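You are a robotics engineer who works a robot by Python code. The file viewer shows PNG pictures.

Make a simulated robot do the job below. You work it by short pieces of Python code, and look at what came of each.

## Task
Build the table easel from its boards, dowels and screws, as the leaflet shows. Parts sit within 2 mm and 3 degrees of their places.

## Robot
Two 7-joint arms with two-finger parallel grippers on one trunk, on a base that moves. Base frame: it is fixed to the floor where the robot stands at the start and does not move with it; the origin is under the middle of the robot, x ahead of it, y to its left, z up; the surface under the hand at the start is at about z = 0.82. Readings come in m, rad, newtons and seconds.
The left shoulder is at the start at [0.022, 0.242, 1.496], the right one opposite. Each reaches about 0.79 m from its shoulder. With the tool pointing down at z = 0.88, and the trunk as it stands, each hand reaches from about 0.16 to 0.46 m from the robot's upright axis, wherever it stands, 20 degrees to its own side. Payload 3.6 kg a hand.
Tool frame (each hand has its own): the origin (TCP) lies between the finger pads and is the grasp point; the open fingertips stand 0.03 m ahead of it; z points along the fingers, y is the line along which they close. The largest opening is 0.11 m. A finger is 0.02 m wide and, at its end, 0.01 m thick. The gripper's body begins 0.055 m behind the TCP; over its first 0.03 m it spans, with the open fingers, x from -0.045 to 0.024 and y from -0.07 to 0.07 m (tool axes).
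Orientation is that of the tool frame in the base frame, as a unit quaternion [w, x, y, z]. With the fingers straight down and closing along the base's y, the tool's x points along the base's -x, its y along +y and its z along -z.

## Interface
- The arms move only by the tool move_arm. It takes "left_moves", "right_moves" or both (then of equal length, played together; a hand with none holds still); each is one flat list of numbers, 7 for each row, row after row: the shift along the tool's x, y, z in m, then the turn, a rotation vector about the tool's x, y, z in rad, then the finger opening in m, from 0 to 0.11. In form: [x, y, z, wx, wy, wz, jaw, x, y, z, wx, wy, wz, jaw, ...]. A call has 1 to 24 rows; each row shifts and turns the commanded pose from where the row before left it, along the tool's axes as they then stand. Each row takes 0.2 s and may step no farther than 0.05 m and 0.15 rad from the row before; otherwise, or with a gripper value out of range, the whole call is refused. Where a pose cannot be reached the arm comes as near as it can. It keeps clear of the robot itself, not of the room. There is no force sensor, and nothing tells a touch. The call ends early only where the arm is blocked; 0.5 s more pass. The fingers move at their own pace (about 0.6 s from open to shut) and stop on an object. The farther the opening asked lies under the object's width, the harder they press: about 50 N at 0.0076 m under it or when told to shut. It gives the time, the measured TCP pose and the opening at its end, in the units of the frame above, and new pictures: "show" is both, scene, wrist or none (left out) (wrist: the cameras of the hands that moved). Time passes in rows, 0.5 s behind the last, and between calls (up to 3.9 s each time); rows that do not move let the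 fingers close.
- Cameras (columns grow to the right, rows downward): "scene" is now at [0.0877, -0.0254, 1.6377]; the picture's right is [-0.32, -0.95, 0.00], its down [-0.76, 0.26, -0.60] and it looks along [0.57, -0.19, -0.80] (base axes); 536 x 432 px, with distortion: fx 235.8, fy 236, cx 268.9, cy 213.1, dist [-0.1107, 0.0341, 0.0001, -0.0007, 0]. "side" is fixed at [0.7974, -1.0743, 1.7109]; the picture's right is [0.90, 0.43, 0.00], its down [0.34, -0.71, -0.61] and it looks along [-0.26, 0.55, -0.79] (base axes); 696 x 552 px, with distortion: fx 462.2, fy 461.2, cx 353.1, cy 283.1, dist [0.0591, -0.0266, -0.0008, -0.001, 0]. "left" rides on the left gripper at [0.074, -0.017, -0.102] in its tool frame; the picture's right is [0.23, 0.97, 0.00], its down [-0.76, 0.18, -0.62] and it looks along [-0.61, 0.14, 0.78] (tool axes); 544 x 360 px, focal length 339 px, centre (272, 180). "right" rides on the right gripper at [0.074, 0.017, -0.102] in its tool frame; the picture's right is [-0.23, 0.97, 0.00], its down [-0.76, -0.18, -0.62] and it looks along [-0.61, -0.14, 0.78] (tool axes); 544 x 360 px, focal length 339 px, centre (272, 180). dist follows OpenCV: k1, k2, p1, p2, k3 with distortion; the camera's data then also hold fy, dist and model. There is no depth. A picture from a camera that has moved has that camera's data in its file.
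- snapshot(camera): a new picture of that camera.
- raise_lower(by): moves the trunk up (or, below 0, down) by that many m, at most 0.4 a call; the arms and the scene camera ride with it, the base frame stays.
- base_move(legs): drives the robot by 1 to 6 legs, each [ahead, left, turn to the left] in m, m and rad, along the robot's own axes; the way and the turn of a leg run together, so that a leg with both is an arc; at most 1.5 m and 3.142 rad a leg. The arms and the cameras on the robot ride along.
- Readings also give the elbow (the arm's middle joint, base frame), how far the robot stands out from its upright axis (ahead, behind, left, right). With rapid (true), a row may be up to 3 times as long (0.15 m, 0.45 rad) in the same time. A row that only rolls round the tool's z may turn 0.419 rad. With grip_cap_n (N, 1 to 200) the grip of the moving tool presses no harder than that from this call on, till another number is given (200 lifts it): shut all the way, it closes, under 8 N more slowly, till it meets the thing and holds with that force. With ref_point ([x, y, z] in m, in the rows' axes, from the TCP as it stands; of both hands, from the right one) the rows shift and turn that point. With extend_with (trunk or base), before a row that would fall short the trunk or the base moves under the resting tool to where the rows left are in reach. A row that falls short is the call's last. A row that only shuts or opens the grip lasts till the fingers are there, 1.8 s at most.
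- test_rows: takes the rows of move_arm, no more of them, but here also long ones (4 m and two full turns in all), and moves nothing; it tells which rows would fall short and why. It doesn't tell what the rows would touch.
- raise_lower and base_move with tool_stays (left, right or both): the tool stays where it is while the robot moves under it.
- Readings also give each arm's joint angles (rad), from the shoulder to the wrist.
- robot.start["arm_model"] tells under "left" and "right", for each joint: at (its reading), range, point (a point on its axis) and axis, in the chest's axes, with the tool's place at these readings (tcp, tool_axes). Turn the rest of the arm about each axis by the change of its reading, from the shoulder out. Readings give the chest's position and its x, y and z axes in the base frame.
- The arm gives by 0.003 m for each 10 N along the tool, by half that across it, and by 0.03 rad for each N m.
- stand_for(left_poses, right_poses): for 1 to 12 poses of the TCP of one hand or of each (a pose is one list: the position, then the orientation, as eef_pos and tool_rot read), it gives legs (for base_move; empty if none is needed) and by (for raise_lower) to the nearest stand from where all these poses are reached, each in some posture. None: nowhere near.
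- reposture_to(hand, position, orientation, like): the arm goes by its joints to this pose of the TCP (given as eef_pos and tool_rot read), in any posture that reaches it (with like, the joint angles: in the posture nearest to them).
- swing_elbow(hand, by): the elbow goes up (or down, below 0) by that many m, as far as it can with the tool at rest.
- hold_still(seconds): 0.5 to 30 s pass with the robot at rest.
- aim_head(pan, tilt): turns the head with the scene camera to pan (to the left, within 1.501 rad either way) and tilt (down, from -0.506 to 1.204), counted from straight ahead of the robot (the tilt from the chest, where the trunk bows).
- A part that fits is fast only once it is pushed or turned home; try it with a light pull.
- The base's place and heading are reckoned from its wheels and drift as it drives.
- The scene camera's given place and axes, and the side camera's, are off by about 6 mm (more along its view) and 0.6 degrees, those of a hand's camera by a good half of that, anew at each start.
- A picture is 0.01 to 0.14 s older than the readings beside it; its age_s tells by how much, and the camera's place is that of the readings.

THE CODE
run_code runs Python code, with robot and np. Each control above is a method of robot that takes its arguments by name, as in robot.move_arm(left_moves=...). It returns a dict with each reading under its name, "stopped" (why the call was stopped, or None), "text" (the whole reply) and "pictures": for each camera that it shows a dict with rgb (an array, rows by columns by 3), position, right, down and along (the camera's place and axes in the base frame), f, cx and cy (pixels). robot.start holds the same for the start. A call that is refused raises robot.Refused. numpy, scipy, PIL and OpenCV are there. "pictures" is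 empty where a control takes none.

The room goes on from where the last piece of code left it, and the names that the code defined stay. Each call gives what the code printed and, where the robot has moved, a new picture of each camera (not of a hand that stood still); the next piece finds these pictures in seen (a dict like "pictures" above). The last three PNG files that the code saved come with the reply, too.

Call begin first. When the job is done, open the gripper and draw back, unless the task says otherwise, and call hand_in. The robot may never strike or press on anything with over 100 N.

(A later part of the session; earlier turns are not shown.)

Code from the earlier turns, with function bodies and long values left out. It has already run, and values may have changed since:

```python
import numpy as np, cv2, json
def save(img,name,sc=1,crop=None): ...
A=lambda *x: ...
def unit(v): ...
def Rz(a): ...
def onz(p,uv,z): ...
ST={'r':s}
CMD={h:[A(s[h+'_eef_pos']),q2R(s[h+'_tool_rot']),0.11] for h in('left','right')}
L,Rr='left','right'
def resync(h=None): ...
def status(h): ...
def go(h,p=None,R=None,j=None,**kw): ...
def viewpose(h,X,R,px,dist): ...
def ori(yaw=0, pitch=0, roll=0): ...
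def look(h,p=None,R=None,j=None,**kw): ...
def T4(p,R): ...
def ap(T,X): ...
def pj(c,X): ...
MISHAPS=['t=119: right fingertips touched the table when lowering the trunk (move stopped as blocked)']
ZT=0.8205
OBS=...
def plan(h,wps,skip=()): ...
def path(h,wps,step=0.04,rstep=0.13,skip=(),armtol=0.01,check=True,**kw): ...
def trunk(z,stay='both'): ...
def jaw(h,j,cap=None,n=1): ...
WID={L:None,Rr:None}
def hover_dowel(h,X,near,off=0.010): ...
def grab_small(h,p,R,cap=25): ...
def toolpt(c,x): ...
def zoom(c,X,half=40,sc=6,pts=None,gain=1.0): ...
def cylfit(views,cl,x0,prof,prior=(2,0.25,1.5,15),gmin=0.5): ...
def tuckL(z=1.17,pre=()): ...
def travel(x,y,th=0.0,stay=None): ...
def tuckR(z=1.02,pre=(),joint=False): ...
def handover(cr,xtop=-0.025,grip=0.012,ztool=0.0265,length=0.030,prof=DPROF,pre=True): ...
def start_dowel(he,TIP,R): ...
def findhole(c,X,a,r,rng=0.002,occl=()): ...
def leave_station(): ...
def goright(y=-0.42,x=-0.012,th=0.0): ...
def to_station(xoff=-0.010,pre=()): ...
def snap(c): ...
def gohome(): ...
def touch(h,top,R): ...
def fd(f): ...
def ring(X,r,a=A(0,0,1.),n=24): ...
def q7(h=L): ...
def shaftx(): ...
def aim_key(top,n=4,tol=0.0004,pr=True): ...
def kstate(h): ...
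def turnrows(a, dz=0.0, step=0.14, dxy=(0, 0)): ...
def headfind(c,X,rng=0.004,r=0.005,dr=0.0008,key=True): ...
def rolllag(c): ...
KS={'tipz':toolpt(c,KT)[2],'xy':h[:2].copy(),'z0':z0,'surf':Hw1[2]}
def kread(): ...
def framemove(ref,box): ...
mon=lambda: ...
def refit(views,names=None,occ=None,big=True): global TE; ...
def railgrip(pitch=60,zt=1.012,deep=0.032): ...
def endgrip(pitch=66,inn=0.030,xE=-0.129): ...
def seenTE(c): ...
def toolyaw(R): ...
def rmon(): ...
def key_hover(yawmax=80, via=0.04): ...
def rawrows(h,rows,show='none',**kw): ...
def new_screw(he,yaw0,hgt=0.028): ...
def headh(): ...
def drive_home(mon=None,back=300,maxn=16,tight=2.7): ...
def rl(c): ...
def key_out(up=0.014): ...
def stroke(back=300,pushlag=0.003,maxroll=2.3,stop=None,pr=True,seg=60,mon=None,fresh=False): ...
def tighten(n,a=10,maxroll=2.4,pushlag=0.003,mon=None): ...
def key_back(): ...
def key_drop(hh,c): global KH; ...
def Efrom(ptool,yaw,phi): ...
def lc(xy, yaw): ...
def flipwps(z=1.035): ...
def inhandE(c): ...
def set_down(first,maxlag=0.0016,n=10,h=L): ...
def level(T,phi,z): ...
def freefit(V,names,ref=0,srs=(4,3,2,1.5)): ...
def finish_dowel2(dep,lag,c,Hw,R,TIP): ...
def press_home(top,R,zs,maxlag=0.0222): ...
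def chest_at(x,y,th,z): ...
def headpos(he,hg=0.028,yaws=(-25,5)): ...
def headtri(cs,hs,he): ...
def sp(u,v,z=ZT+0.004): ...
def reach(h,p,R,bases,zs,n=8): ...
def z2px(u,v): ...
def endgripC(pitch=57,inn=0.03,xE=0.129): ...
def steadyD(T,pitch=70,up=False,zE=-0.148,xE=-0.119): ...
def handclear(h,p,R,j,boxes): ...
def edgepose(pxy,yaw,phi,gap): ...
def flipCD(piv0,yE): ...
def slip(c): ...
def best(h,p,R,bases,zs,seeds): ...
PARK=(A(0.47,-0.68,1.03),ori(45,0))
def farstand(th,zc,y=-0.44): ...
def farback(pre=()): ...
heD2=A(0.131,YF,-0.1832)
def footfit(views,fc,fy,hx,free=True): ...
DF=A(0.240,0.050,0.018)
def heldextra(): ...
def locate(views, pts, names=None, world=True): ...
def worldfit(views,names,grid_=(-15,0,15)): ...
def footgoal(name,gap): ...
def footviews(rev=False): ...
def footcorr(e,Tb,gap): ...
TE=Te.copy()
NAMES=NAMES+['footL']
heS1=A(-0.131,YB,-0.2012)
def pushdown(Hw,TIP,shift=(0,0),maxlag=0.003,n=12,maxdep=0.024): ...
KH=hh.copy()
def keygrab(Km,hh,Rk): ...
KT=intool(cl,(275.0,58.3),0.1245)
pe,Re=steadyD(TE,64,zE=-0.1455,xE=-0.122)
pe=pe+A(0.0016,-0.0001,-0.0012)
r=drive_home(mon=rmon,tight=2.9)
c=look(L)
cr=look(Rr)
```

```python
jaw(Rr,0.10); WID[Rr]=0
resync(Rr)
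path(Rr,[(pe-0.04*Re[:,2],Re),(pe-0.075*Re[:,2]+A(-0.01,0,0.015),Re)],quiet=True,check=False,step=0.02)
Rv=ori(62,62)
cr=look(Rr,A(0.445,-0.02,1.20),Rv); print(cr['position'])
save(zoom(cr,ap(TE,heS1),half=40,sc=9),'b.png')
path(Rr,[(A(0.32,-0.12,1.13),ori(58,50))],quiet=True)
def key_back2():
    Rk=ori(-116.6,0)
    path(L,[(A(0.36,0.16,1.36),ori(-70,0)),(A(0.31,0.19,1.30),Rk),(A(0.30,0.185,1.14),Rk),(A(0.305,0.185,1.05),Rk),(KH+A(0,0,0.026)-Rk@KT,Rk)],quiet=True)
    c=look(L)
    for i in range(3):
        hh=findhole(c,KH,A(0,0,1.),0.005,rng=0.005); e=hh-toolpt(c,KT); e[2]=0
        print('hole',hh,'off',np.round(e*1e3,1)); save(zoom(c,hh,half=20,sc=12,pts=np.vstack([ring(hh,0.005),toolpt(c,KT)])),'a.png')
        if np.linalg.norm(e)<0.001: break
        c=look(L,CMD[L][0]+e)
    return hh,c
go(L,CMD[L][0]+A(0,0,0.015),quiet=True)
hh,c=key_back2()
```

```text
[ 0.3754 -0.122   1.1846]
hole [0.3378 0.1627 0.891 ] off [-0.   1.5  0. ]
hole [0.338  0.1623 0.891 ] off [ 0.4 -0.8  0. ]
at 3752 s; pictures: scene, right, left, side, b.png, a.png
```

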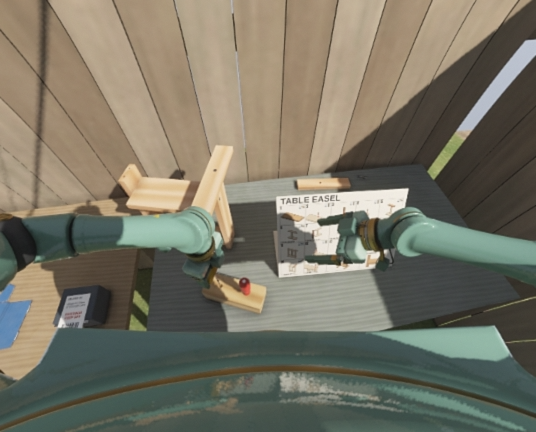

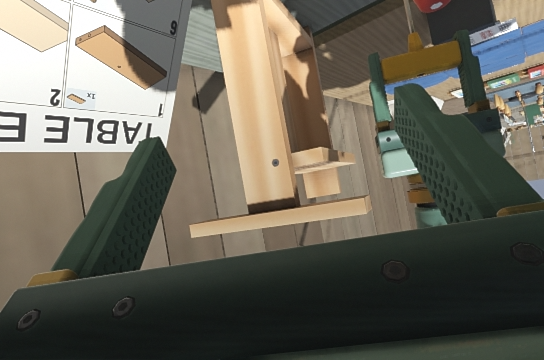

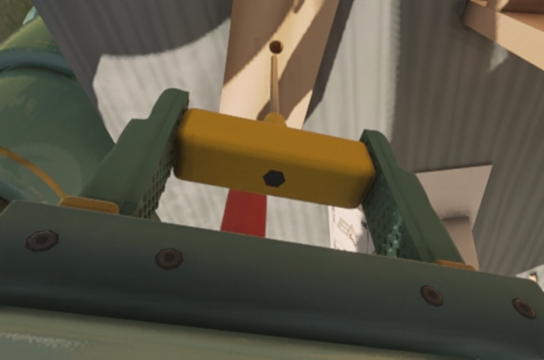

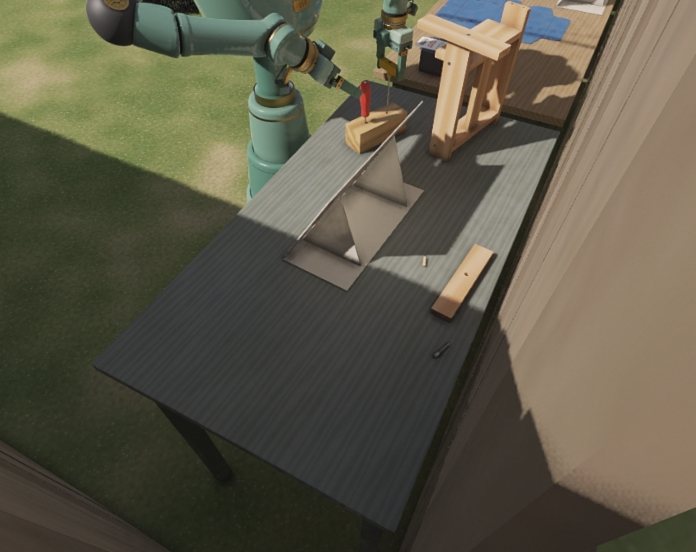

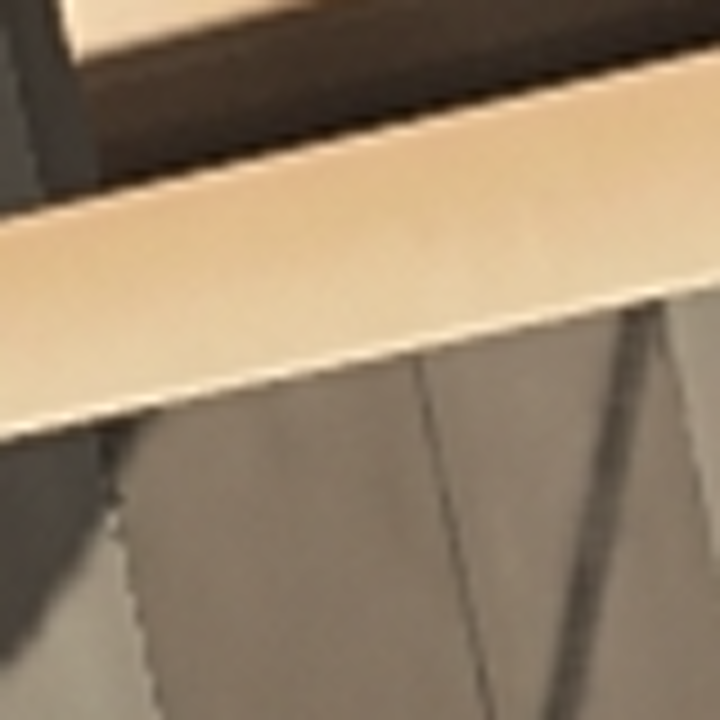

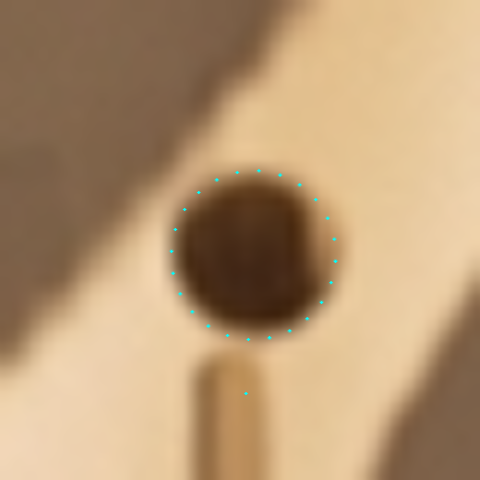

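```python
key_drop(hh,c)
Rk=ori(-116.6,0)
path(L,[(A(0.31,0.18,1.03),Rk),(A(0.30,0.185,1.14),Rk),(A(0.31,0.19,1.27),Rk)],quiet=True)
tuckL(z=1.28,pre=[(A(0.33,0.21,1.28),ori(-50,0))])
leave_station()
trunk(1.41,stay='right')
status(L)
print('d8'); best(Rr,(0.642,-0.295,0.8513),ori(110,0),[(-0.015,-0.44,0.9),(-0.015,-0.44,1.1),(-0.015,-0.35,1.0),(-0.015,-0.35,1.2),(-0.015,-0.25,1.1)],[1.36,1.32,1.28],[[1.3,1.2,-1.8,1.1,2.1,-1.1,-0.8]])
print('foot1 -y end'); best(Rr,(0.74,-0.34,0.8515),ori(90,0),[(-0.015,-0.44,1.1),(-0.015,-0.35,1.1),(-0.015,-0.35,1.3)],[1.28,1.24],[[1.3,1.2,-1.8,1.1,2.1,-1.1,-0.8]])
```

```text
depth 2.6 lag 1.4
depth 59.3 lag -1.3
depth 60.6 lag -0.6
depth 62.7 lag -0.7
depth 62.7 lag 1.3
chest [0.0021 0.065  1.4123] [ 0.9846 -0.1734 -0.0207] L [0.3645 0.2213 1.2217] R [ 0.2464 -0.3456  1.0247]
left t 3770.0 p [0.3645 0.2213 1.2217] err mm [0. 0. 0.] rot deg [0. 0. 0.] w 0.11 q [ 1.74  1.02 -1.75  2.37  1.95 -1.73  1.9 ]
d8
(-0.015, -0.44, 0.9) [(1.36, None), (1.32, (np.float64(0.47), 0.012, [1.1, 0.6, -1.8, 0.5, 2.1, -1.2, -0.8])), (1.28, (np.float64(0.71), 0.02, [1.2, 0.7, -1.9, 0.8, 2.1, -1.2, -0.6]))]
(-0.015, -0.44, 1.1) [(1.36, (np.float64(0.69), 0.042, [1.0, 0.8, -1.9, 0.7, 2.1, -1.0, -0.7])), (1.32, (np.float64(0.67), 0.05, [1.1, 1.0, -1.9, 0.9, 2.1, -1.0, -0.6])), (1.28, (np.float64(0.66), 0.051, [1.2, 1.1, -1.9, 1.1, 2.0, -1.1, -0.5]))]
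(-0.015, -0.35, 1.0) [(1.36, (np.float64(0.67), 0.047, [1.0, 0.9, -1.9, 0.9, 2.1, -0.9, -0.8])), (1.32, (np.float64(0.65), 0.05, [1.1, 1.0, -1.9, 1.1, 2.0, -1.0, -0.7])), (1.28, (np.float64(0.65), 0.05, [1.2, 1.1, -1.9, 1.2, 1.9, -1.1, -0.6]))]
(-0.015, -0.35, 1.2) [(1.36, (np.float64(0.62), 0.065, [1.0, 1.2, -1.9, 1.1, 2.1, -0.7, -0.8])), (1.32, (np.float64(0.6), 0.065, [1.1, 1.3, -2.0, 1.3, 2.0, -0.8, -0.7])), (1.28, (np.float64(0.61), 0.062, [1.2, 1.4, -2.0, 1.4, 1.9, -0.9, -0.6]))]
(-0.015, -0.25, 1.1) [(1.36, (np.float64(0.6), 0.062, [0.9, 1.3, -2.0, 1.1, 2.1, -0.6, -1.0])), (1.32, (np.float64(0.58), 0.06, [1.0, 1.4, -2.0, 1.3, 2.0, -0.7, -0.8])), (1.28, (np.float64(0.6), 0.054, [1.2, 1.5, -2.0, 1.4, 1.9, -0.9, -0.7]))]
foot1 -y end
(-0.015, -0.44, 1.1) [(1.28, None), (1.24, (np.float64(0.52), 0.026, [1.2, 1.0, -1.8, 0.6, 2.3, -1.3, -0.6]))]
(-0.015, -0.35, 1.1) [(1.28, (np.float64(0.49), 0.056, [1.1, 1.1, -1.8, 0.7, 2.4, -1.1, -0.8])), (1.24, (np.float64(0.59), 0.048, [1.2, 1.2, -1.9, 0.8, 2.3, -1.2, -0.6]))]
(-0.015, -0.35, 1.3) [(1.28, (np.float64(0.28), 0.06, [1.0, 1.4, -2.0, 0.9, 2.6, -0.9, -0.9])), (1.24, (np.float64(0.48), 0.06, [1.2, 1.5, -2.0, 1.0, 2.4, -1.0, -0.7]))]
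at 3770 s; pictures: scene, right, left, side
```

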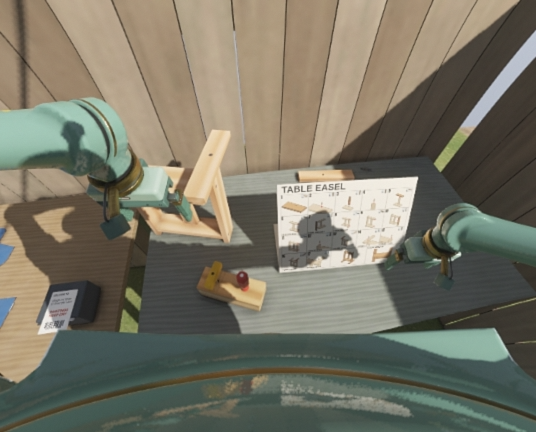

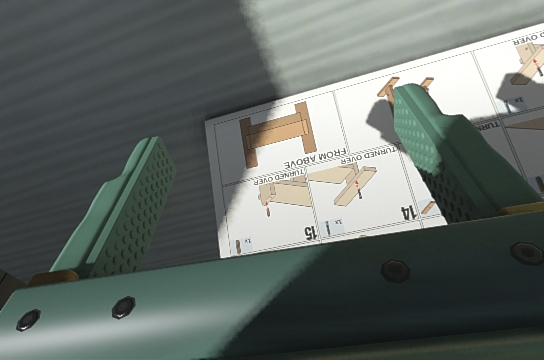

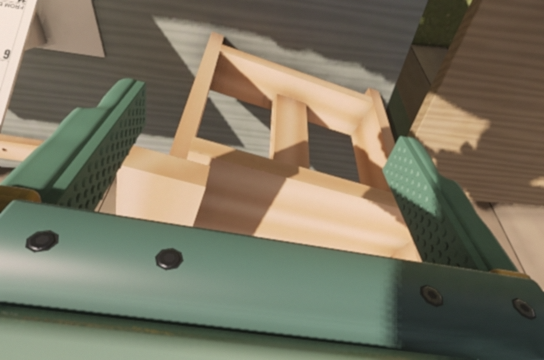

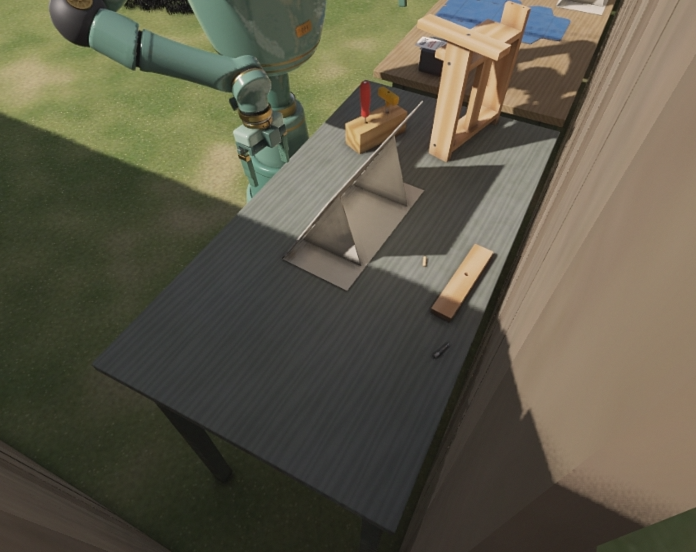

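```python
PARK2=(A(0.61,-0.57,1.03),ori(80,0))
def farstand2(th,zc,y):
    goright(y=y)
    path(Rr,[PARK],quiet=True)
    b=ST['r']['robot x, y, heading']; travel(b[0],b[1],0.6,stay='right')
    path(Rr,[PARK2],quiet=True)
    b=ST['r']['robot x, y, heading']; travel(b[0],b[1],th,stay='right')
    trunk(zc,stay='right'); status(Rr); status(L)
def farback2(pre=(),yaw=45,tuck=True):
    path(Rr,list(pre)+[PARK2],quiet=True)
    trunk(1.41,stay='right')
    b=ST['r']['robot x, y, heading']; travel(b[0],b[1],0.6,stay='right')
    path(Rr,[(PARK[0],ori(yaw,0))],quiet=True)
    b=ST['r']['robot x, y, heading']; travel(b[0],b[1],0.0,stay='right')
    if tuck: tuckR()
tuckL(z=1.26)
farstand2(1.1,1.32,-0.36)
wps=[(A(0.66,-0.50,1.02),ori(95,0)),(A(0.66,-0.40,1.0),ori(100,0))]
plan(Rr,wps)
```

```text
base [-0.0088 -0.3556  0.0029] L [ 0.3246 -0.134   1.2595] R [ 0.3071 -0.7165  1.0245]
base [-0.016  -0.355   0.6039] L [0.1397 0.0172 1.2602] R [ 0.4736 -0.6766  1.0292]
base [-0.0145 -0.3556  1.1039] L [-0.0572  0.0461  1.2611] R [ 0.6101 -0.5685  1.032 ]
chest [-0.0051 -0.3388  1.3221] [ 0.4504  0.8912 -0.0537] L [-0.058   0.0453  1.1653] R [ 0.6105 -0.5689  1.0321]
right t 3790.5 p [ 0.6105 -0.5689  1.0321] err mm [0. 0. 0.] rot deg [0. 0. 0.] w 0.0995 q [ 0.59  2.14 -1.59  1.76  2.33 -0.73 -0.79]
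left t 3790.5 p [-0.058   0.0453  1.1653] err mm [0. 0. 0.] rot deg [0. 0. 0.] w 0.11 q [ 1.89  1.04 -1.74  2.41  2.1  -1.78  1.93]
hand {} arm {} q [ 0.49  1.76 -1.08  1.6   2.06 -1.1  -0.52] True | every row is in reach
at 3791 s; pictures: scene, right, left, side
```

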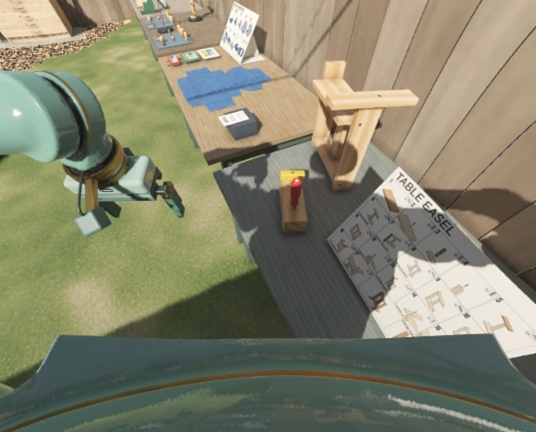

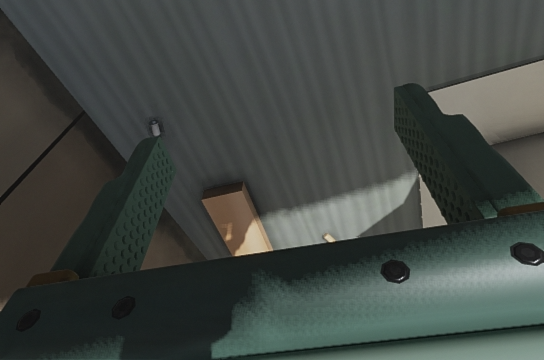

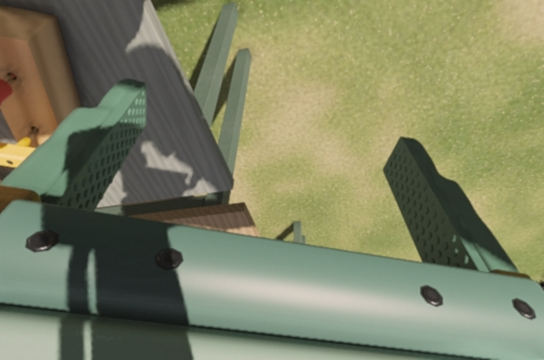

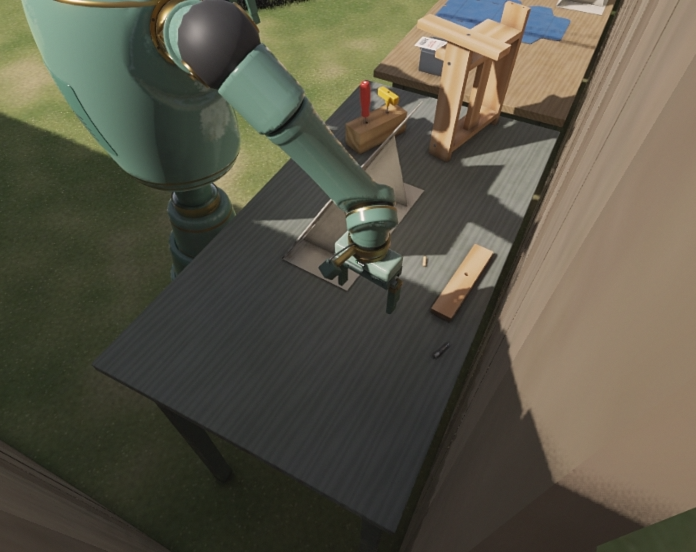

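```python
path(Rr,wps,quiet=True)
c=look(Rr); save(c['rgb'],'b.png',2)
X=A(0.642,-0.295,ZT)
print(pj(c,X))
R=ori(110,0)
plan(Rr,[(X+A(0,0,0.11),R),(X+A(0,0,0.031),R)],skip=('table',))
```

```text
[[298.8644 147.7039]]
hand {} arm {'leaflet': 0.042} q [ 0.51  1.19 -1.01  1.23  1.7  -1.16 -0.53] True | every row is in reach
at 3793 s; pictures: scene, right, side, b.png
```

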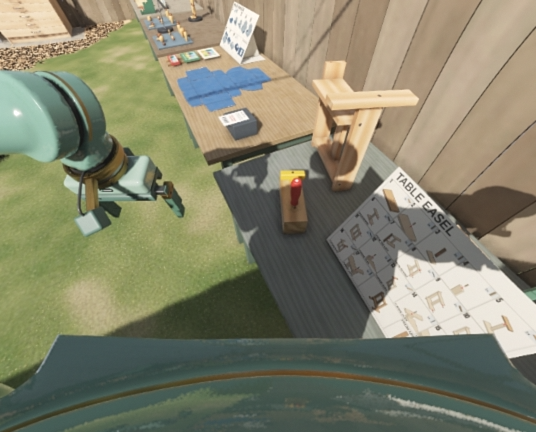

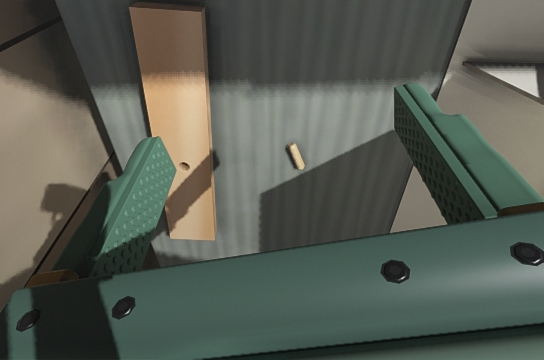

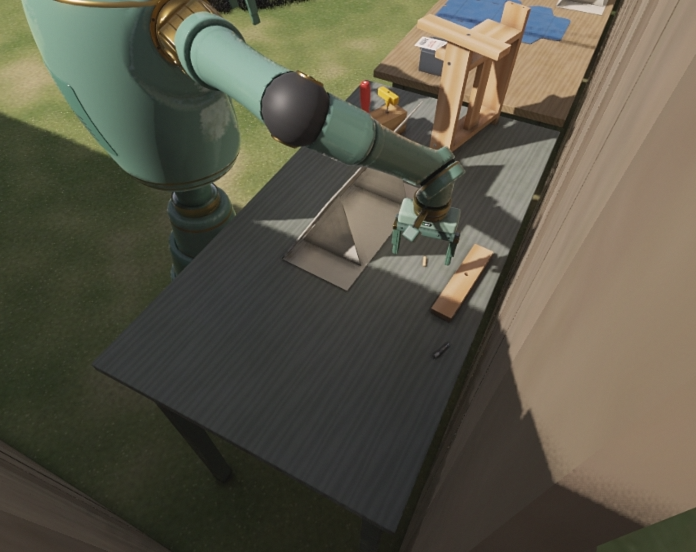

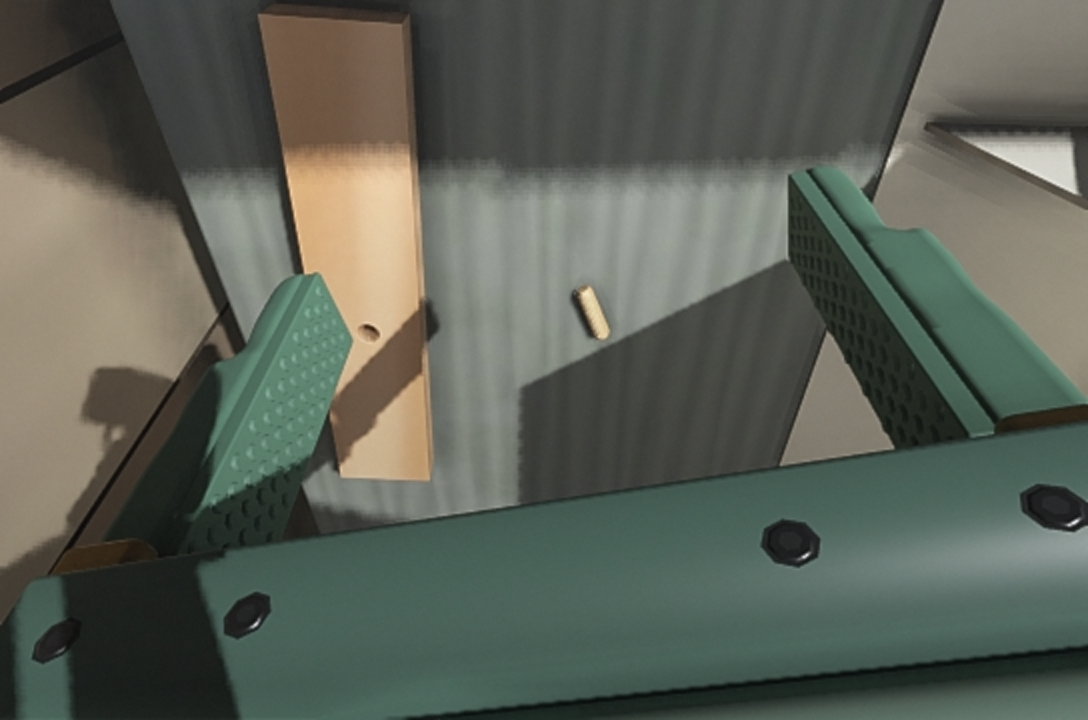

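```python
X=onz(c,(296,156),ZT+0.004); print(X,'plate edge',onz(c,(470,2),ZT+0.003),onz(c,(391,231),ZT+0.003))
f=np.array([onz(c,uv,ZT+0.018) for uv in ((129.5,7.5),(201,12),(170,238),(214,240))]); print(np.round(f,3))
fc1=f.mean(0); fdir=unit((f[0]+f[1])-(f[2]+f[3])); fy1=np.arctan2(fdir[1],fdir[0]); hole=onz(c,(184.5,166),ZT+0.018)
print(fc1,np.degrees(fy1),(hole-fc1)@fdir)
OBS['foot1']=(T4(A(fc1[0],fc1[1],ZT+0.009),Rz(fy1)),DF)
p,R=hover_dowel(Rr,X,108)
plan(Rr,[(p,R,0.028)],skip=('table',))
```

```text
[ 0.6451 -0.2881  0.8245] plate edge [ 0.5163 -0.4171  0.8235] [ 0.5341 -0.1746  0.8235]
[[ 0.761 -0.429  0.838]
 [ 0.712 -0.424  0.838]
 [ 0.79  -0.193  0.838]
 [ 0.74  -0.187  0.838]]
[ 0.7506 -0.3083  0.8385] -96.89950436731127 -0.01640526893892515
dowel [ 0.6446 -0.2869  0.8245] dir deg 108.8 len,wid mm [31.1  9.2]
dowel [ 0.644  -0.2875  0.8245] dir deg 108.7 len,wid mm [31.   8.5]
hand {} arm {'leaflet': 0.043} q [ 0.51  1.19 -1.    1.2   1.71 -1.16 -0.53] True | every row is in reach
at 3796 s; pictures: scene, right, side, a.png
```

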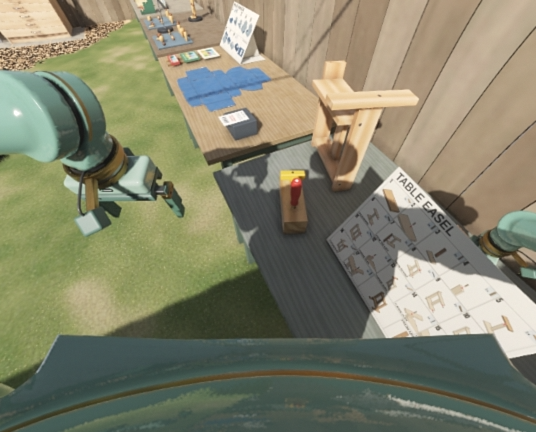

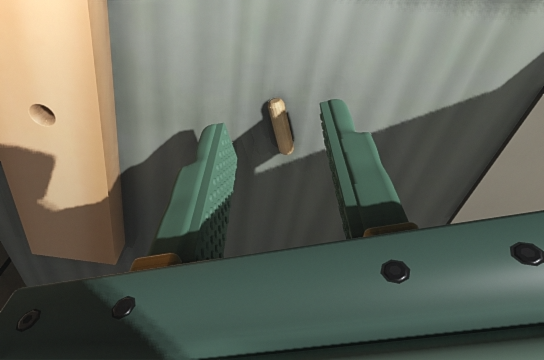

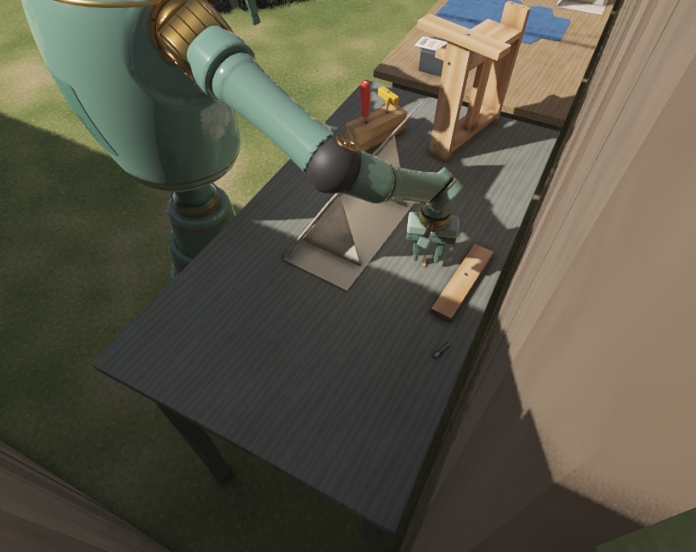

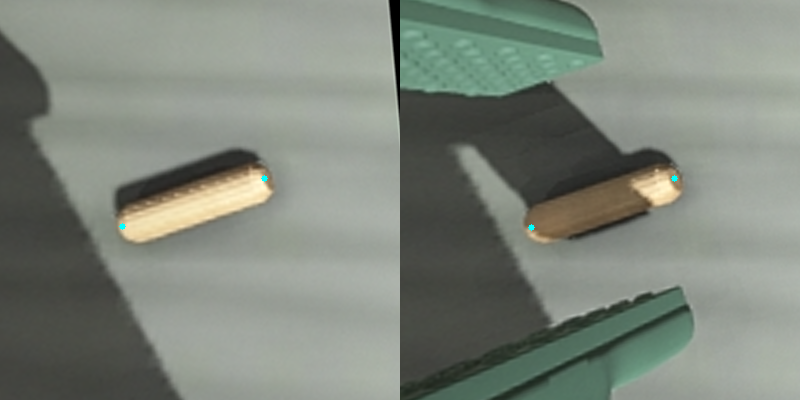

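```python
grab_small(Rr,p,R)
assert ST['r']['right_width']>0.005
farback2(pre=[(p+A(0.005,-0.01,0.08),R),(A(0.66,-0.40,1.0),ori(100,0)),(A(0.66,-0.50,1.02),ori(95,0))])
gohome()
cr=to_station()
go(L,A(0.355,0.09,1.26),ori(-28,0),j=0.03,quiet=True)
xt=handover(cr,pre=False); print(xt)
TIP=A(*xt[:3])*1e-3
```

```text
right t 3797.9 p [ 0.6481 -0.297   0.8499] err mm [ 0.7007  0.0521 -1.553 ] rot deg [-0.16 -0.02 -0.26] w 0.0277 q [ 0.51  1.19 -1.    1.2   1.71 -1.17 -0.52]
width 0.0065 0.0065
chest [-0.0109 -0.3485  1.4095] [ 0.451   0.8923 -0.0212] L [-0.0581  0.045   1.254 ] R [ 0.6103 -0.5694  1.0286]
base [-0.0131 -0.3561  0.6019] L [0.1412 0.0162 1.2532] R [ 0.6097 -0.5695  1.0285]
base [-0.0148 -0.3571 -0.0051] L [ 0.3262 -0.1379  1.254 ] R [ 0.4681 -0.6828  1.0304]
base [-0.0047  0.0729 -0.1691] L [0.3675 0.2327 1.253 ] R [ 0.2516 -0.3379  1.0205]
left width 0.0063
tip [-0.76  0.05 47.05  0.28] view shift [ 0.2 -0.2  0.2]
right t 3837.4 p [ 0.3098 -0.0462  1.1304] err mm [-1.9884  0.0547  0.4   ] rot deg [ 0.11  0.14 -0.17] w 0.1094 q [ 0.    0.71 -0.64  2.03  2.29 -0.51 -1.5 ]
[-0.764   0.0543 47.0515  0.2752]
at 3837 s; pictures: scene, right, left, side, h.png
```

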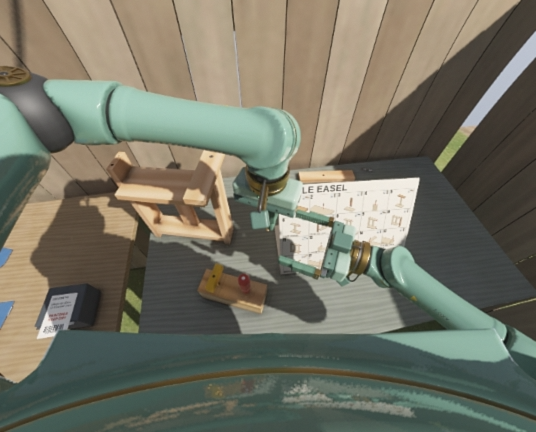

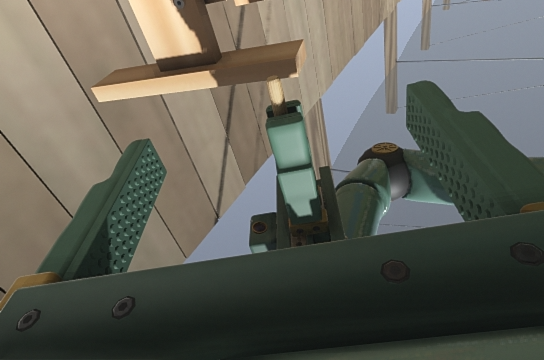

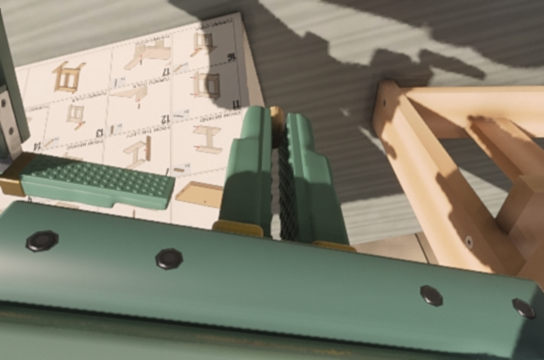

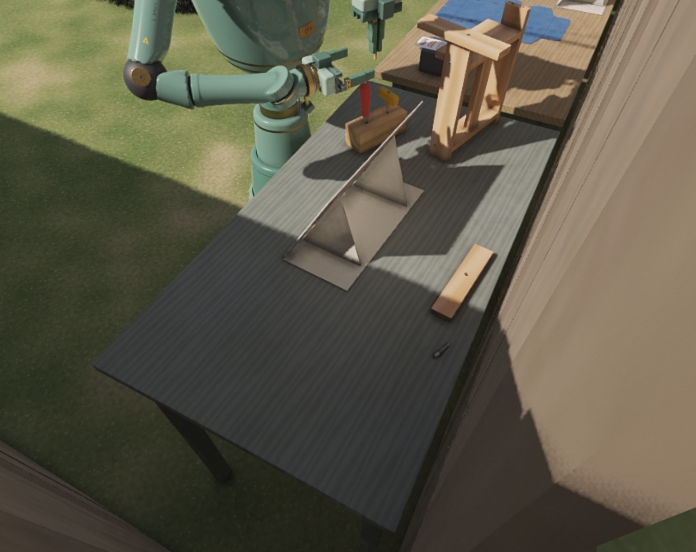

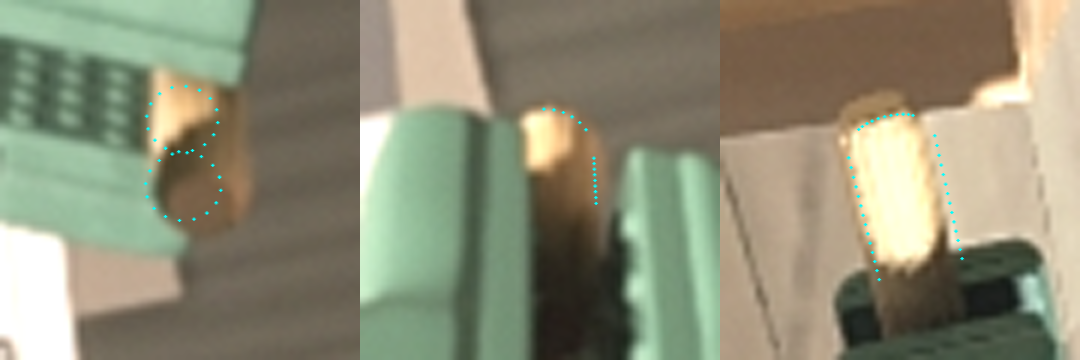

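```python
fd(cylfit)
go(L,CMD[L][0]+A(0,0,0.045),quiet=True); cr=look(Rr,CMD[Rr][0]+A(0,0,0.045)); cl=look(L)
import inspect; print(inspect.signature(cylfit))
```

```text
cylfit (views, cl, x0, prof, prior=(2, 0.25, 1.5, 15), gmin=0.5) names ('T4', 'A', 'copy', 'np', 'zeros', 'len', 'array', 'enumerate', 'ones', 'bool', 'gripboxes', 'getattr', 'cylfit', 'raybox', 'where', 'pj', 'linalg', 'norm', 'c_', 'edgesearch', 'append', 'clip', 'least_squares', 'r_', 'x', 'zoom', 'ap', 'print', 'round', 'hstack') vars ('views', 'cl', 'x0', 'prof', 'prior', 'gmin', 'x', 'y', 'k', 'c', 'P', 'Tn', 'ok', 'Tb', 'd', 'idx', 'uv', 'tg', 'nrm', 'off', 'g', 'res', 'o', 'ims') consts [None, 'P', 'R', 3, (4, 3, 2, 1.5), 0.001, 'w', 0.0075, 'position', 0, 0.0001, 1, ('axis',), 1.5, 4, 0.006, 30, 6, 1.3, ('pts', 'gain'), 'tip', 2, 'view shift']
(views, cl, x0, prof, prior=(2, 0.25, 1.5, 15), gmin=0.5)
at 3840 s; pictures: scene, right, left, side
```

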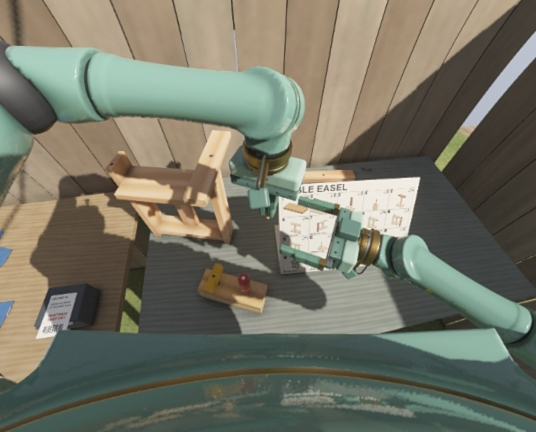

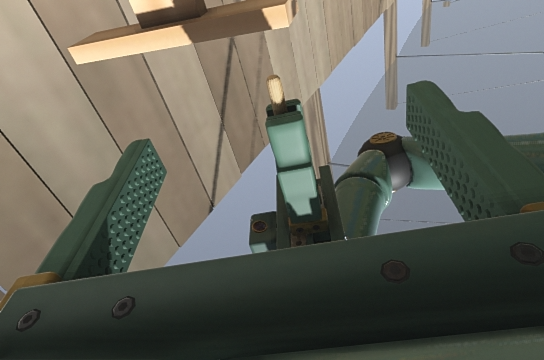

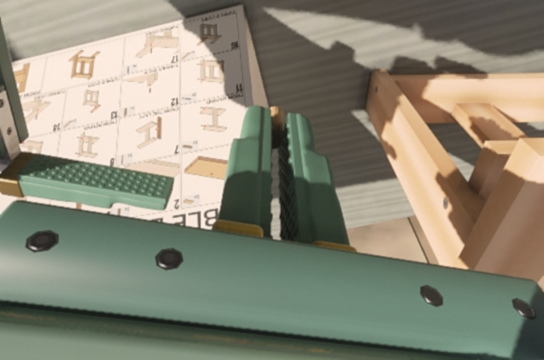

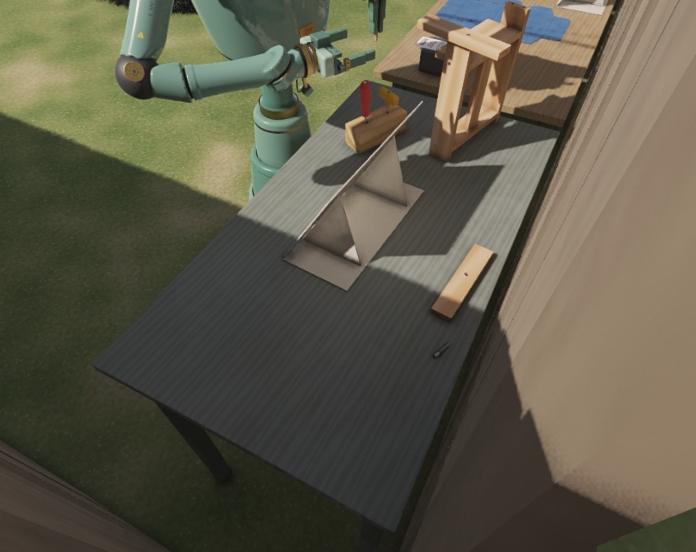

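```python
r=cylfit([cl,cr],cl,A(-1.2,0.4,48.6,0),[(0,0.003),(0.001,0.004),(0.014,0.004)])
print(type(r),len(r)); xt=r[0]; save(r[1],'h.png'); print(xt)
save(zoom(cr,toolpt(cl,A(0,0,0.035)),half=30,sc=12,pts=np.array([toolpt(cl,A(sx*0.01,sy*0.013,0.0293)) for sx in(-1,1) for sy in (-1,1)])),'a.png')
```

```text
tip [-1.2   0.53 47.91  3.96] view shift [ 0.4 -0.4  0.2]
<class 'tuple'> 2
[-1.2048  0.5342 47.9113  3.9616]
at 3840 s; pictures: h.png, a.png
```

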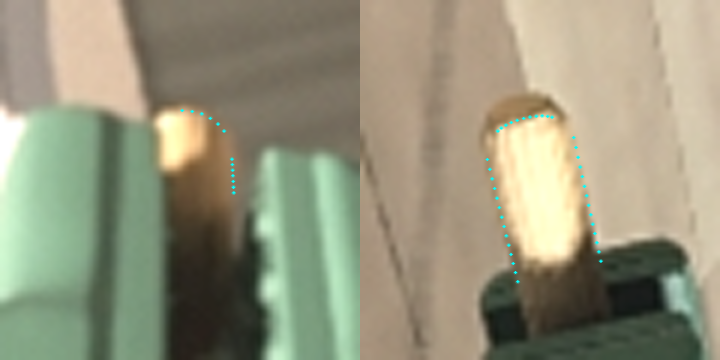

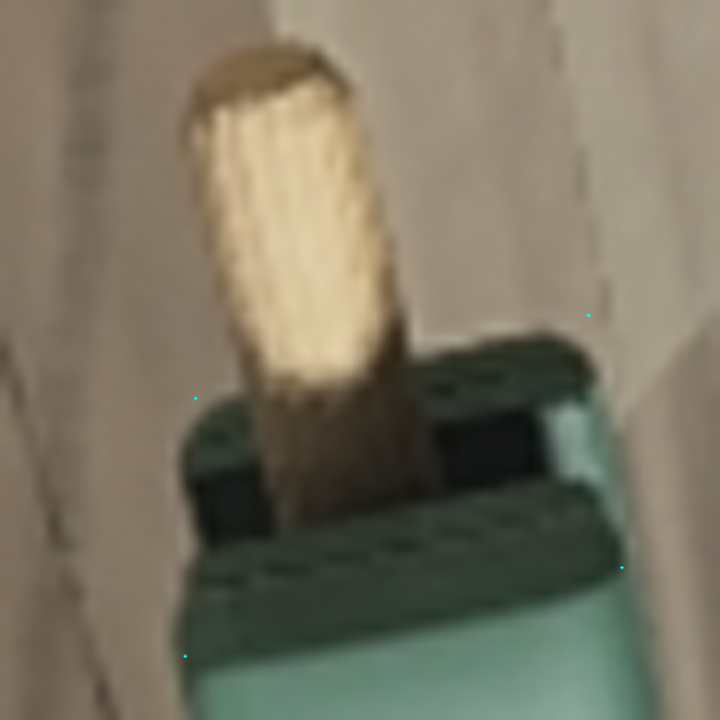

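```python
TIP=A(-0.0016,0.0005,0.0493)
go(L,A(0.37,0.05,1.28),quiet=True)
go(L,A(0.45,0.20,1.29),ori(-20,0),quiet=True)
poses=[(viewpose(L,ap(TE,A(0.0,-0.03,-0.15)),ori(-16,0),(272,70),0.30),ori(-16,0)),
       (viewpose(L,ap(TE,heD2),ori(-40,0),(360,70),0.22),ori(-40,0)),
       (viewpose(L,ap(TE,heD2),ori(5,0),(190,70),0.22),ori(5,0))]
print([np.round(p,3) for p,_ in poses]); plan(L,poses)
V=[look(L,*v) for v in poses]
x=worldfit(V,NAMES)
refit(V,NAMES,big=False); print(TE)
```

```text
[array([0.52 , 0.256, 1.308]), array([0.565, 0.332, 1.26 ]), array([0.573, 0.427, 1.26 ])]
hand {} arm {} q [ 1.73  0.99 -1.65  1.23  2.29 -1.99  1.16] True | every row is in reach
[(332, [-2.0, 9.3, -8.0]), (326, [-2.0, 9.3, -8.0]), (194, [14.2, 4.8, -10.6]), (174, [-11.6, 12.5, -10.2]), (111, [-7.4, -9.6, 1.0])]
fit n 733 med px 0.23 in 0.87 x [ 0.14 -0.34  0.22 -0.08 -1.87  1.57] sd [0.39 0.35 0.25 1.18 1.36 1.13]
[[ 0.2739  0.9617  0.0003  0.5773]
 [ 0.9617 -0.2739 -0.0043  0.2445]
 [-0.0041  0.0015 -1.      0.9801]
 [ 0.      0.      0.      1.    ]]
at 3848 s; pictures: scene, left, side, s.png
```

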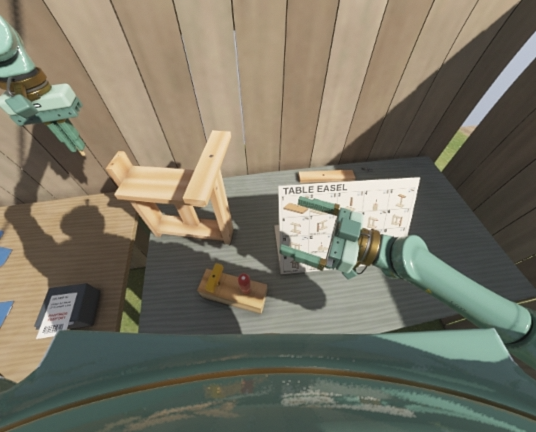

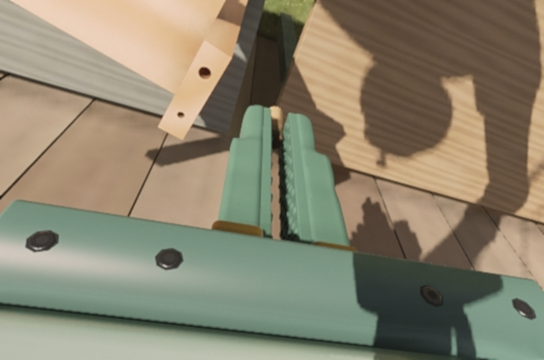

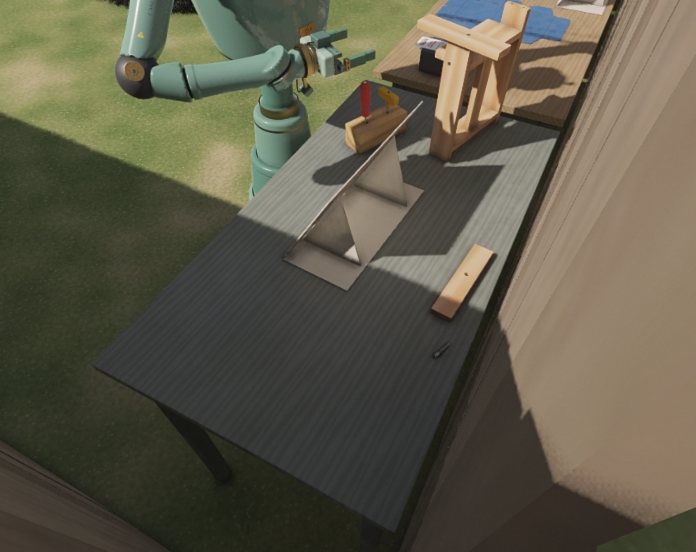

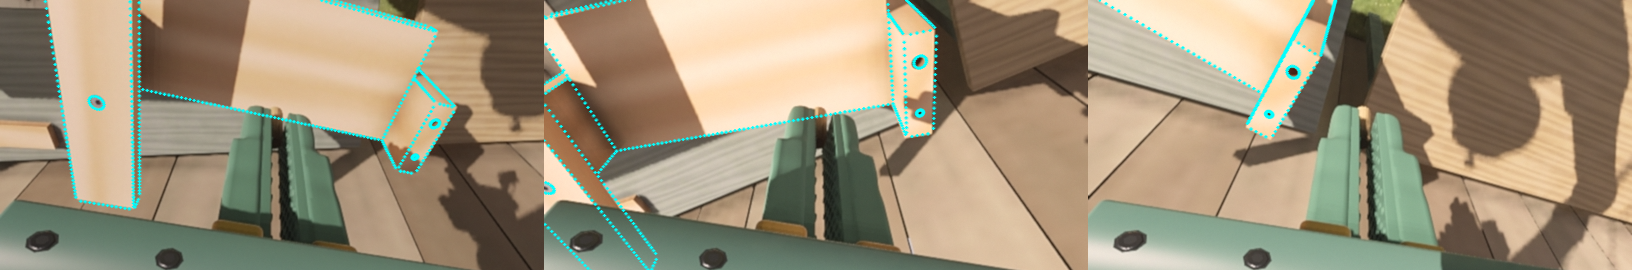

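```python
c=V[2]
print('table edge',onz(c,(243,134),ZT),onz(c,(264,12),ZT),'upR corners',np.round(ap(TE,np.array([[0.14,-0.045,0.1584],[0.14,0.023,0.1584]])),3))
Rw=ori(-16,0)
dep,lag,c,Hw=start_dowel(heD2,TIP,Rw)
print(dep,lag)
```

```text
table edge [0.8225 0.4446 0.8205] [0.6137 0.4186 0.8205] upR corners [[0.572 0.391 0.821]
 [0.638 0.372 0.821]]
hole-tip mm [[0.04, -0.41], [-0.07, 0.62], [0.01, 0.32]]
(depth, lag) mm [(0.0, -0.2), (1.2, 0.7), (2.6, 1.3), (3.3, 2.6), (4.4, 3.4), (5.4, 4.5), (6.3, 5.6), (7.3, 6.6), (8.5, 7.4), (10.3, 7.5)] side [-0.1 -0.2]
0.010331104208286312 0.0075265175571840315
at 3861 s; pictures: scene, right, left, side
```

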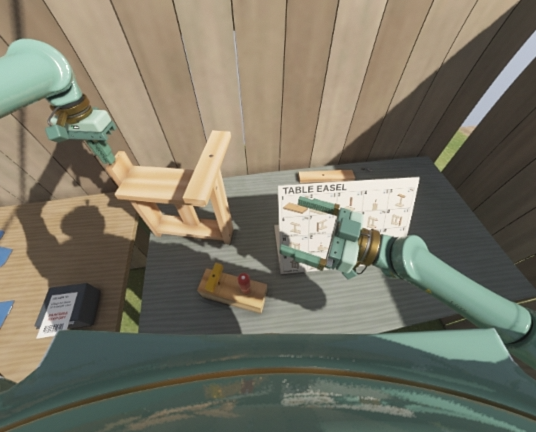

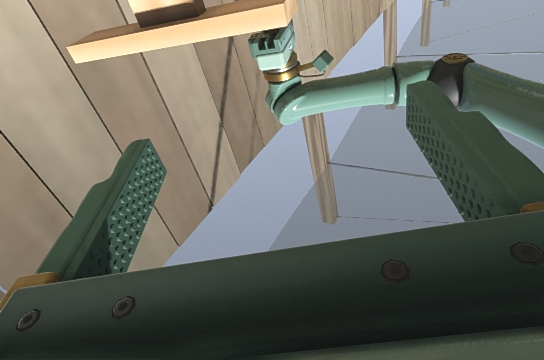

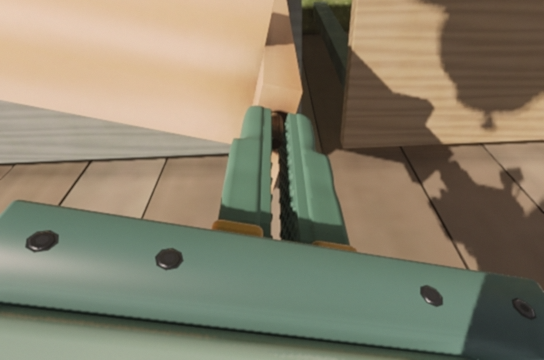

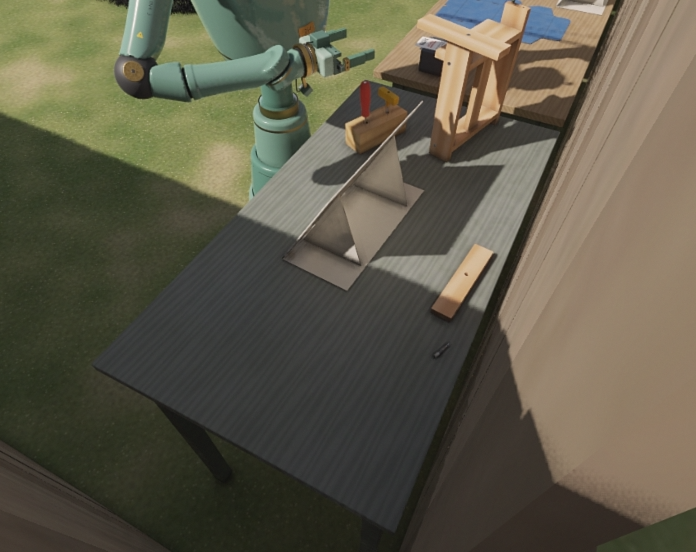

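```python
r=finish_dowel2(dep,lag,c,Hw,Rw,TIP)
zd=touch(L,Hw+A(0,0,0.0105),Rw)
zs=touch(L,ap(TE,A(0.131,-0.003,-0.1832)),Rw)
print(zd,zs,(zd-zs)*1e3)
```

```text
out/lag 20.9/-1.7 21.3/1.7 21.2/4.7 21.1/7.6 20.9/10.3 18.7/11.1 16.8/12.2 15.6/14.0 14.6/16.1 13.3/17.7 11.5/18.9 11.8/20.4 10.8/20.7 10.8/21.8 side [-0.5 -1.9]
1.1737724441135635 1.1620262203525924 11.74622376097112
at 3882 s; pictures: scene, right, left, side
```

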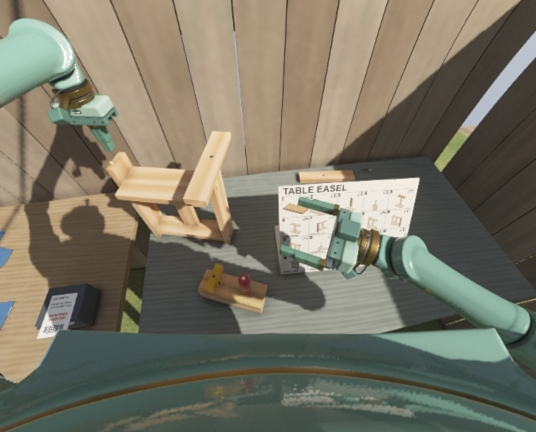

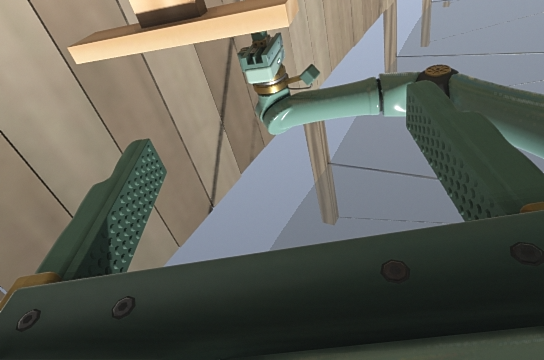

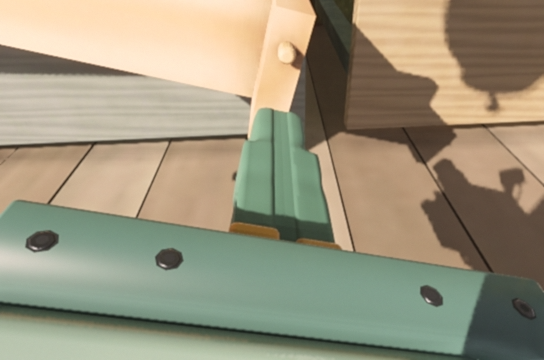

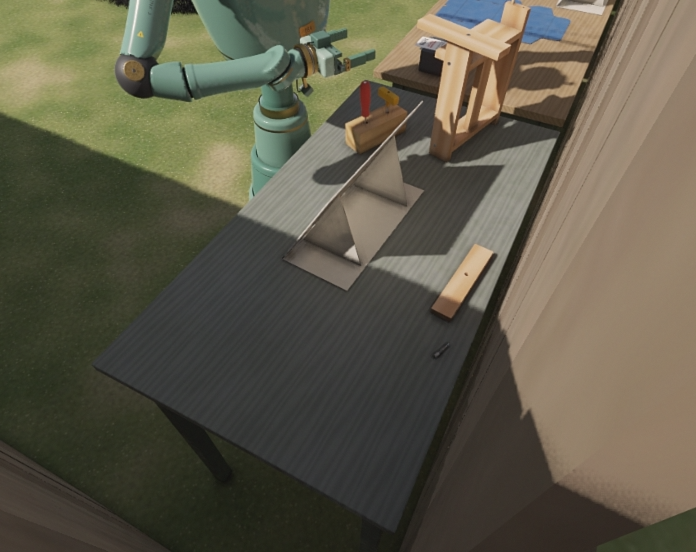

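```python
press_home(Hw+A(0,0,0.0115),Rw,zs,maxlag=0.023)
zd=touch(L,Hw+A(0,0,0.010),Rw)
zs2=touch(L,ap(TE,A(0.131,-0.003,-0.1832)),Rw)
print(zd,zs2,(zd-zs2)*1e3,(zd-zs)*1e3)
```

```text
out/lag 13.6/-0.4 11.2/0.3 11.6/3.6 11.5/6.5 11.2/9.3 11.2/12.2 11.0/15.0 10.9/18.0 10.9/19.1 10.3/19.6 10.6/20.9 10.7/22.1 10.6/23.1 side [-2.1  0. ]
1.1725859451469771 1.162574878703846 10.011066443131211 10.559724794384717
at 3903 s; pictures: scene, side
```

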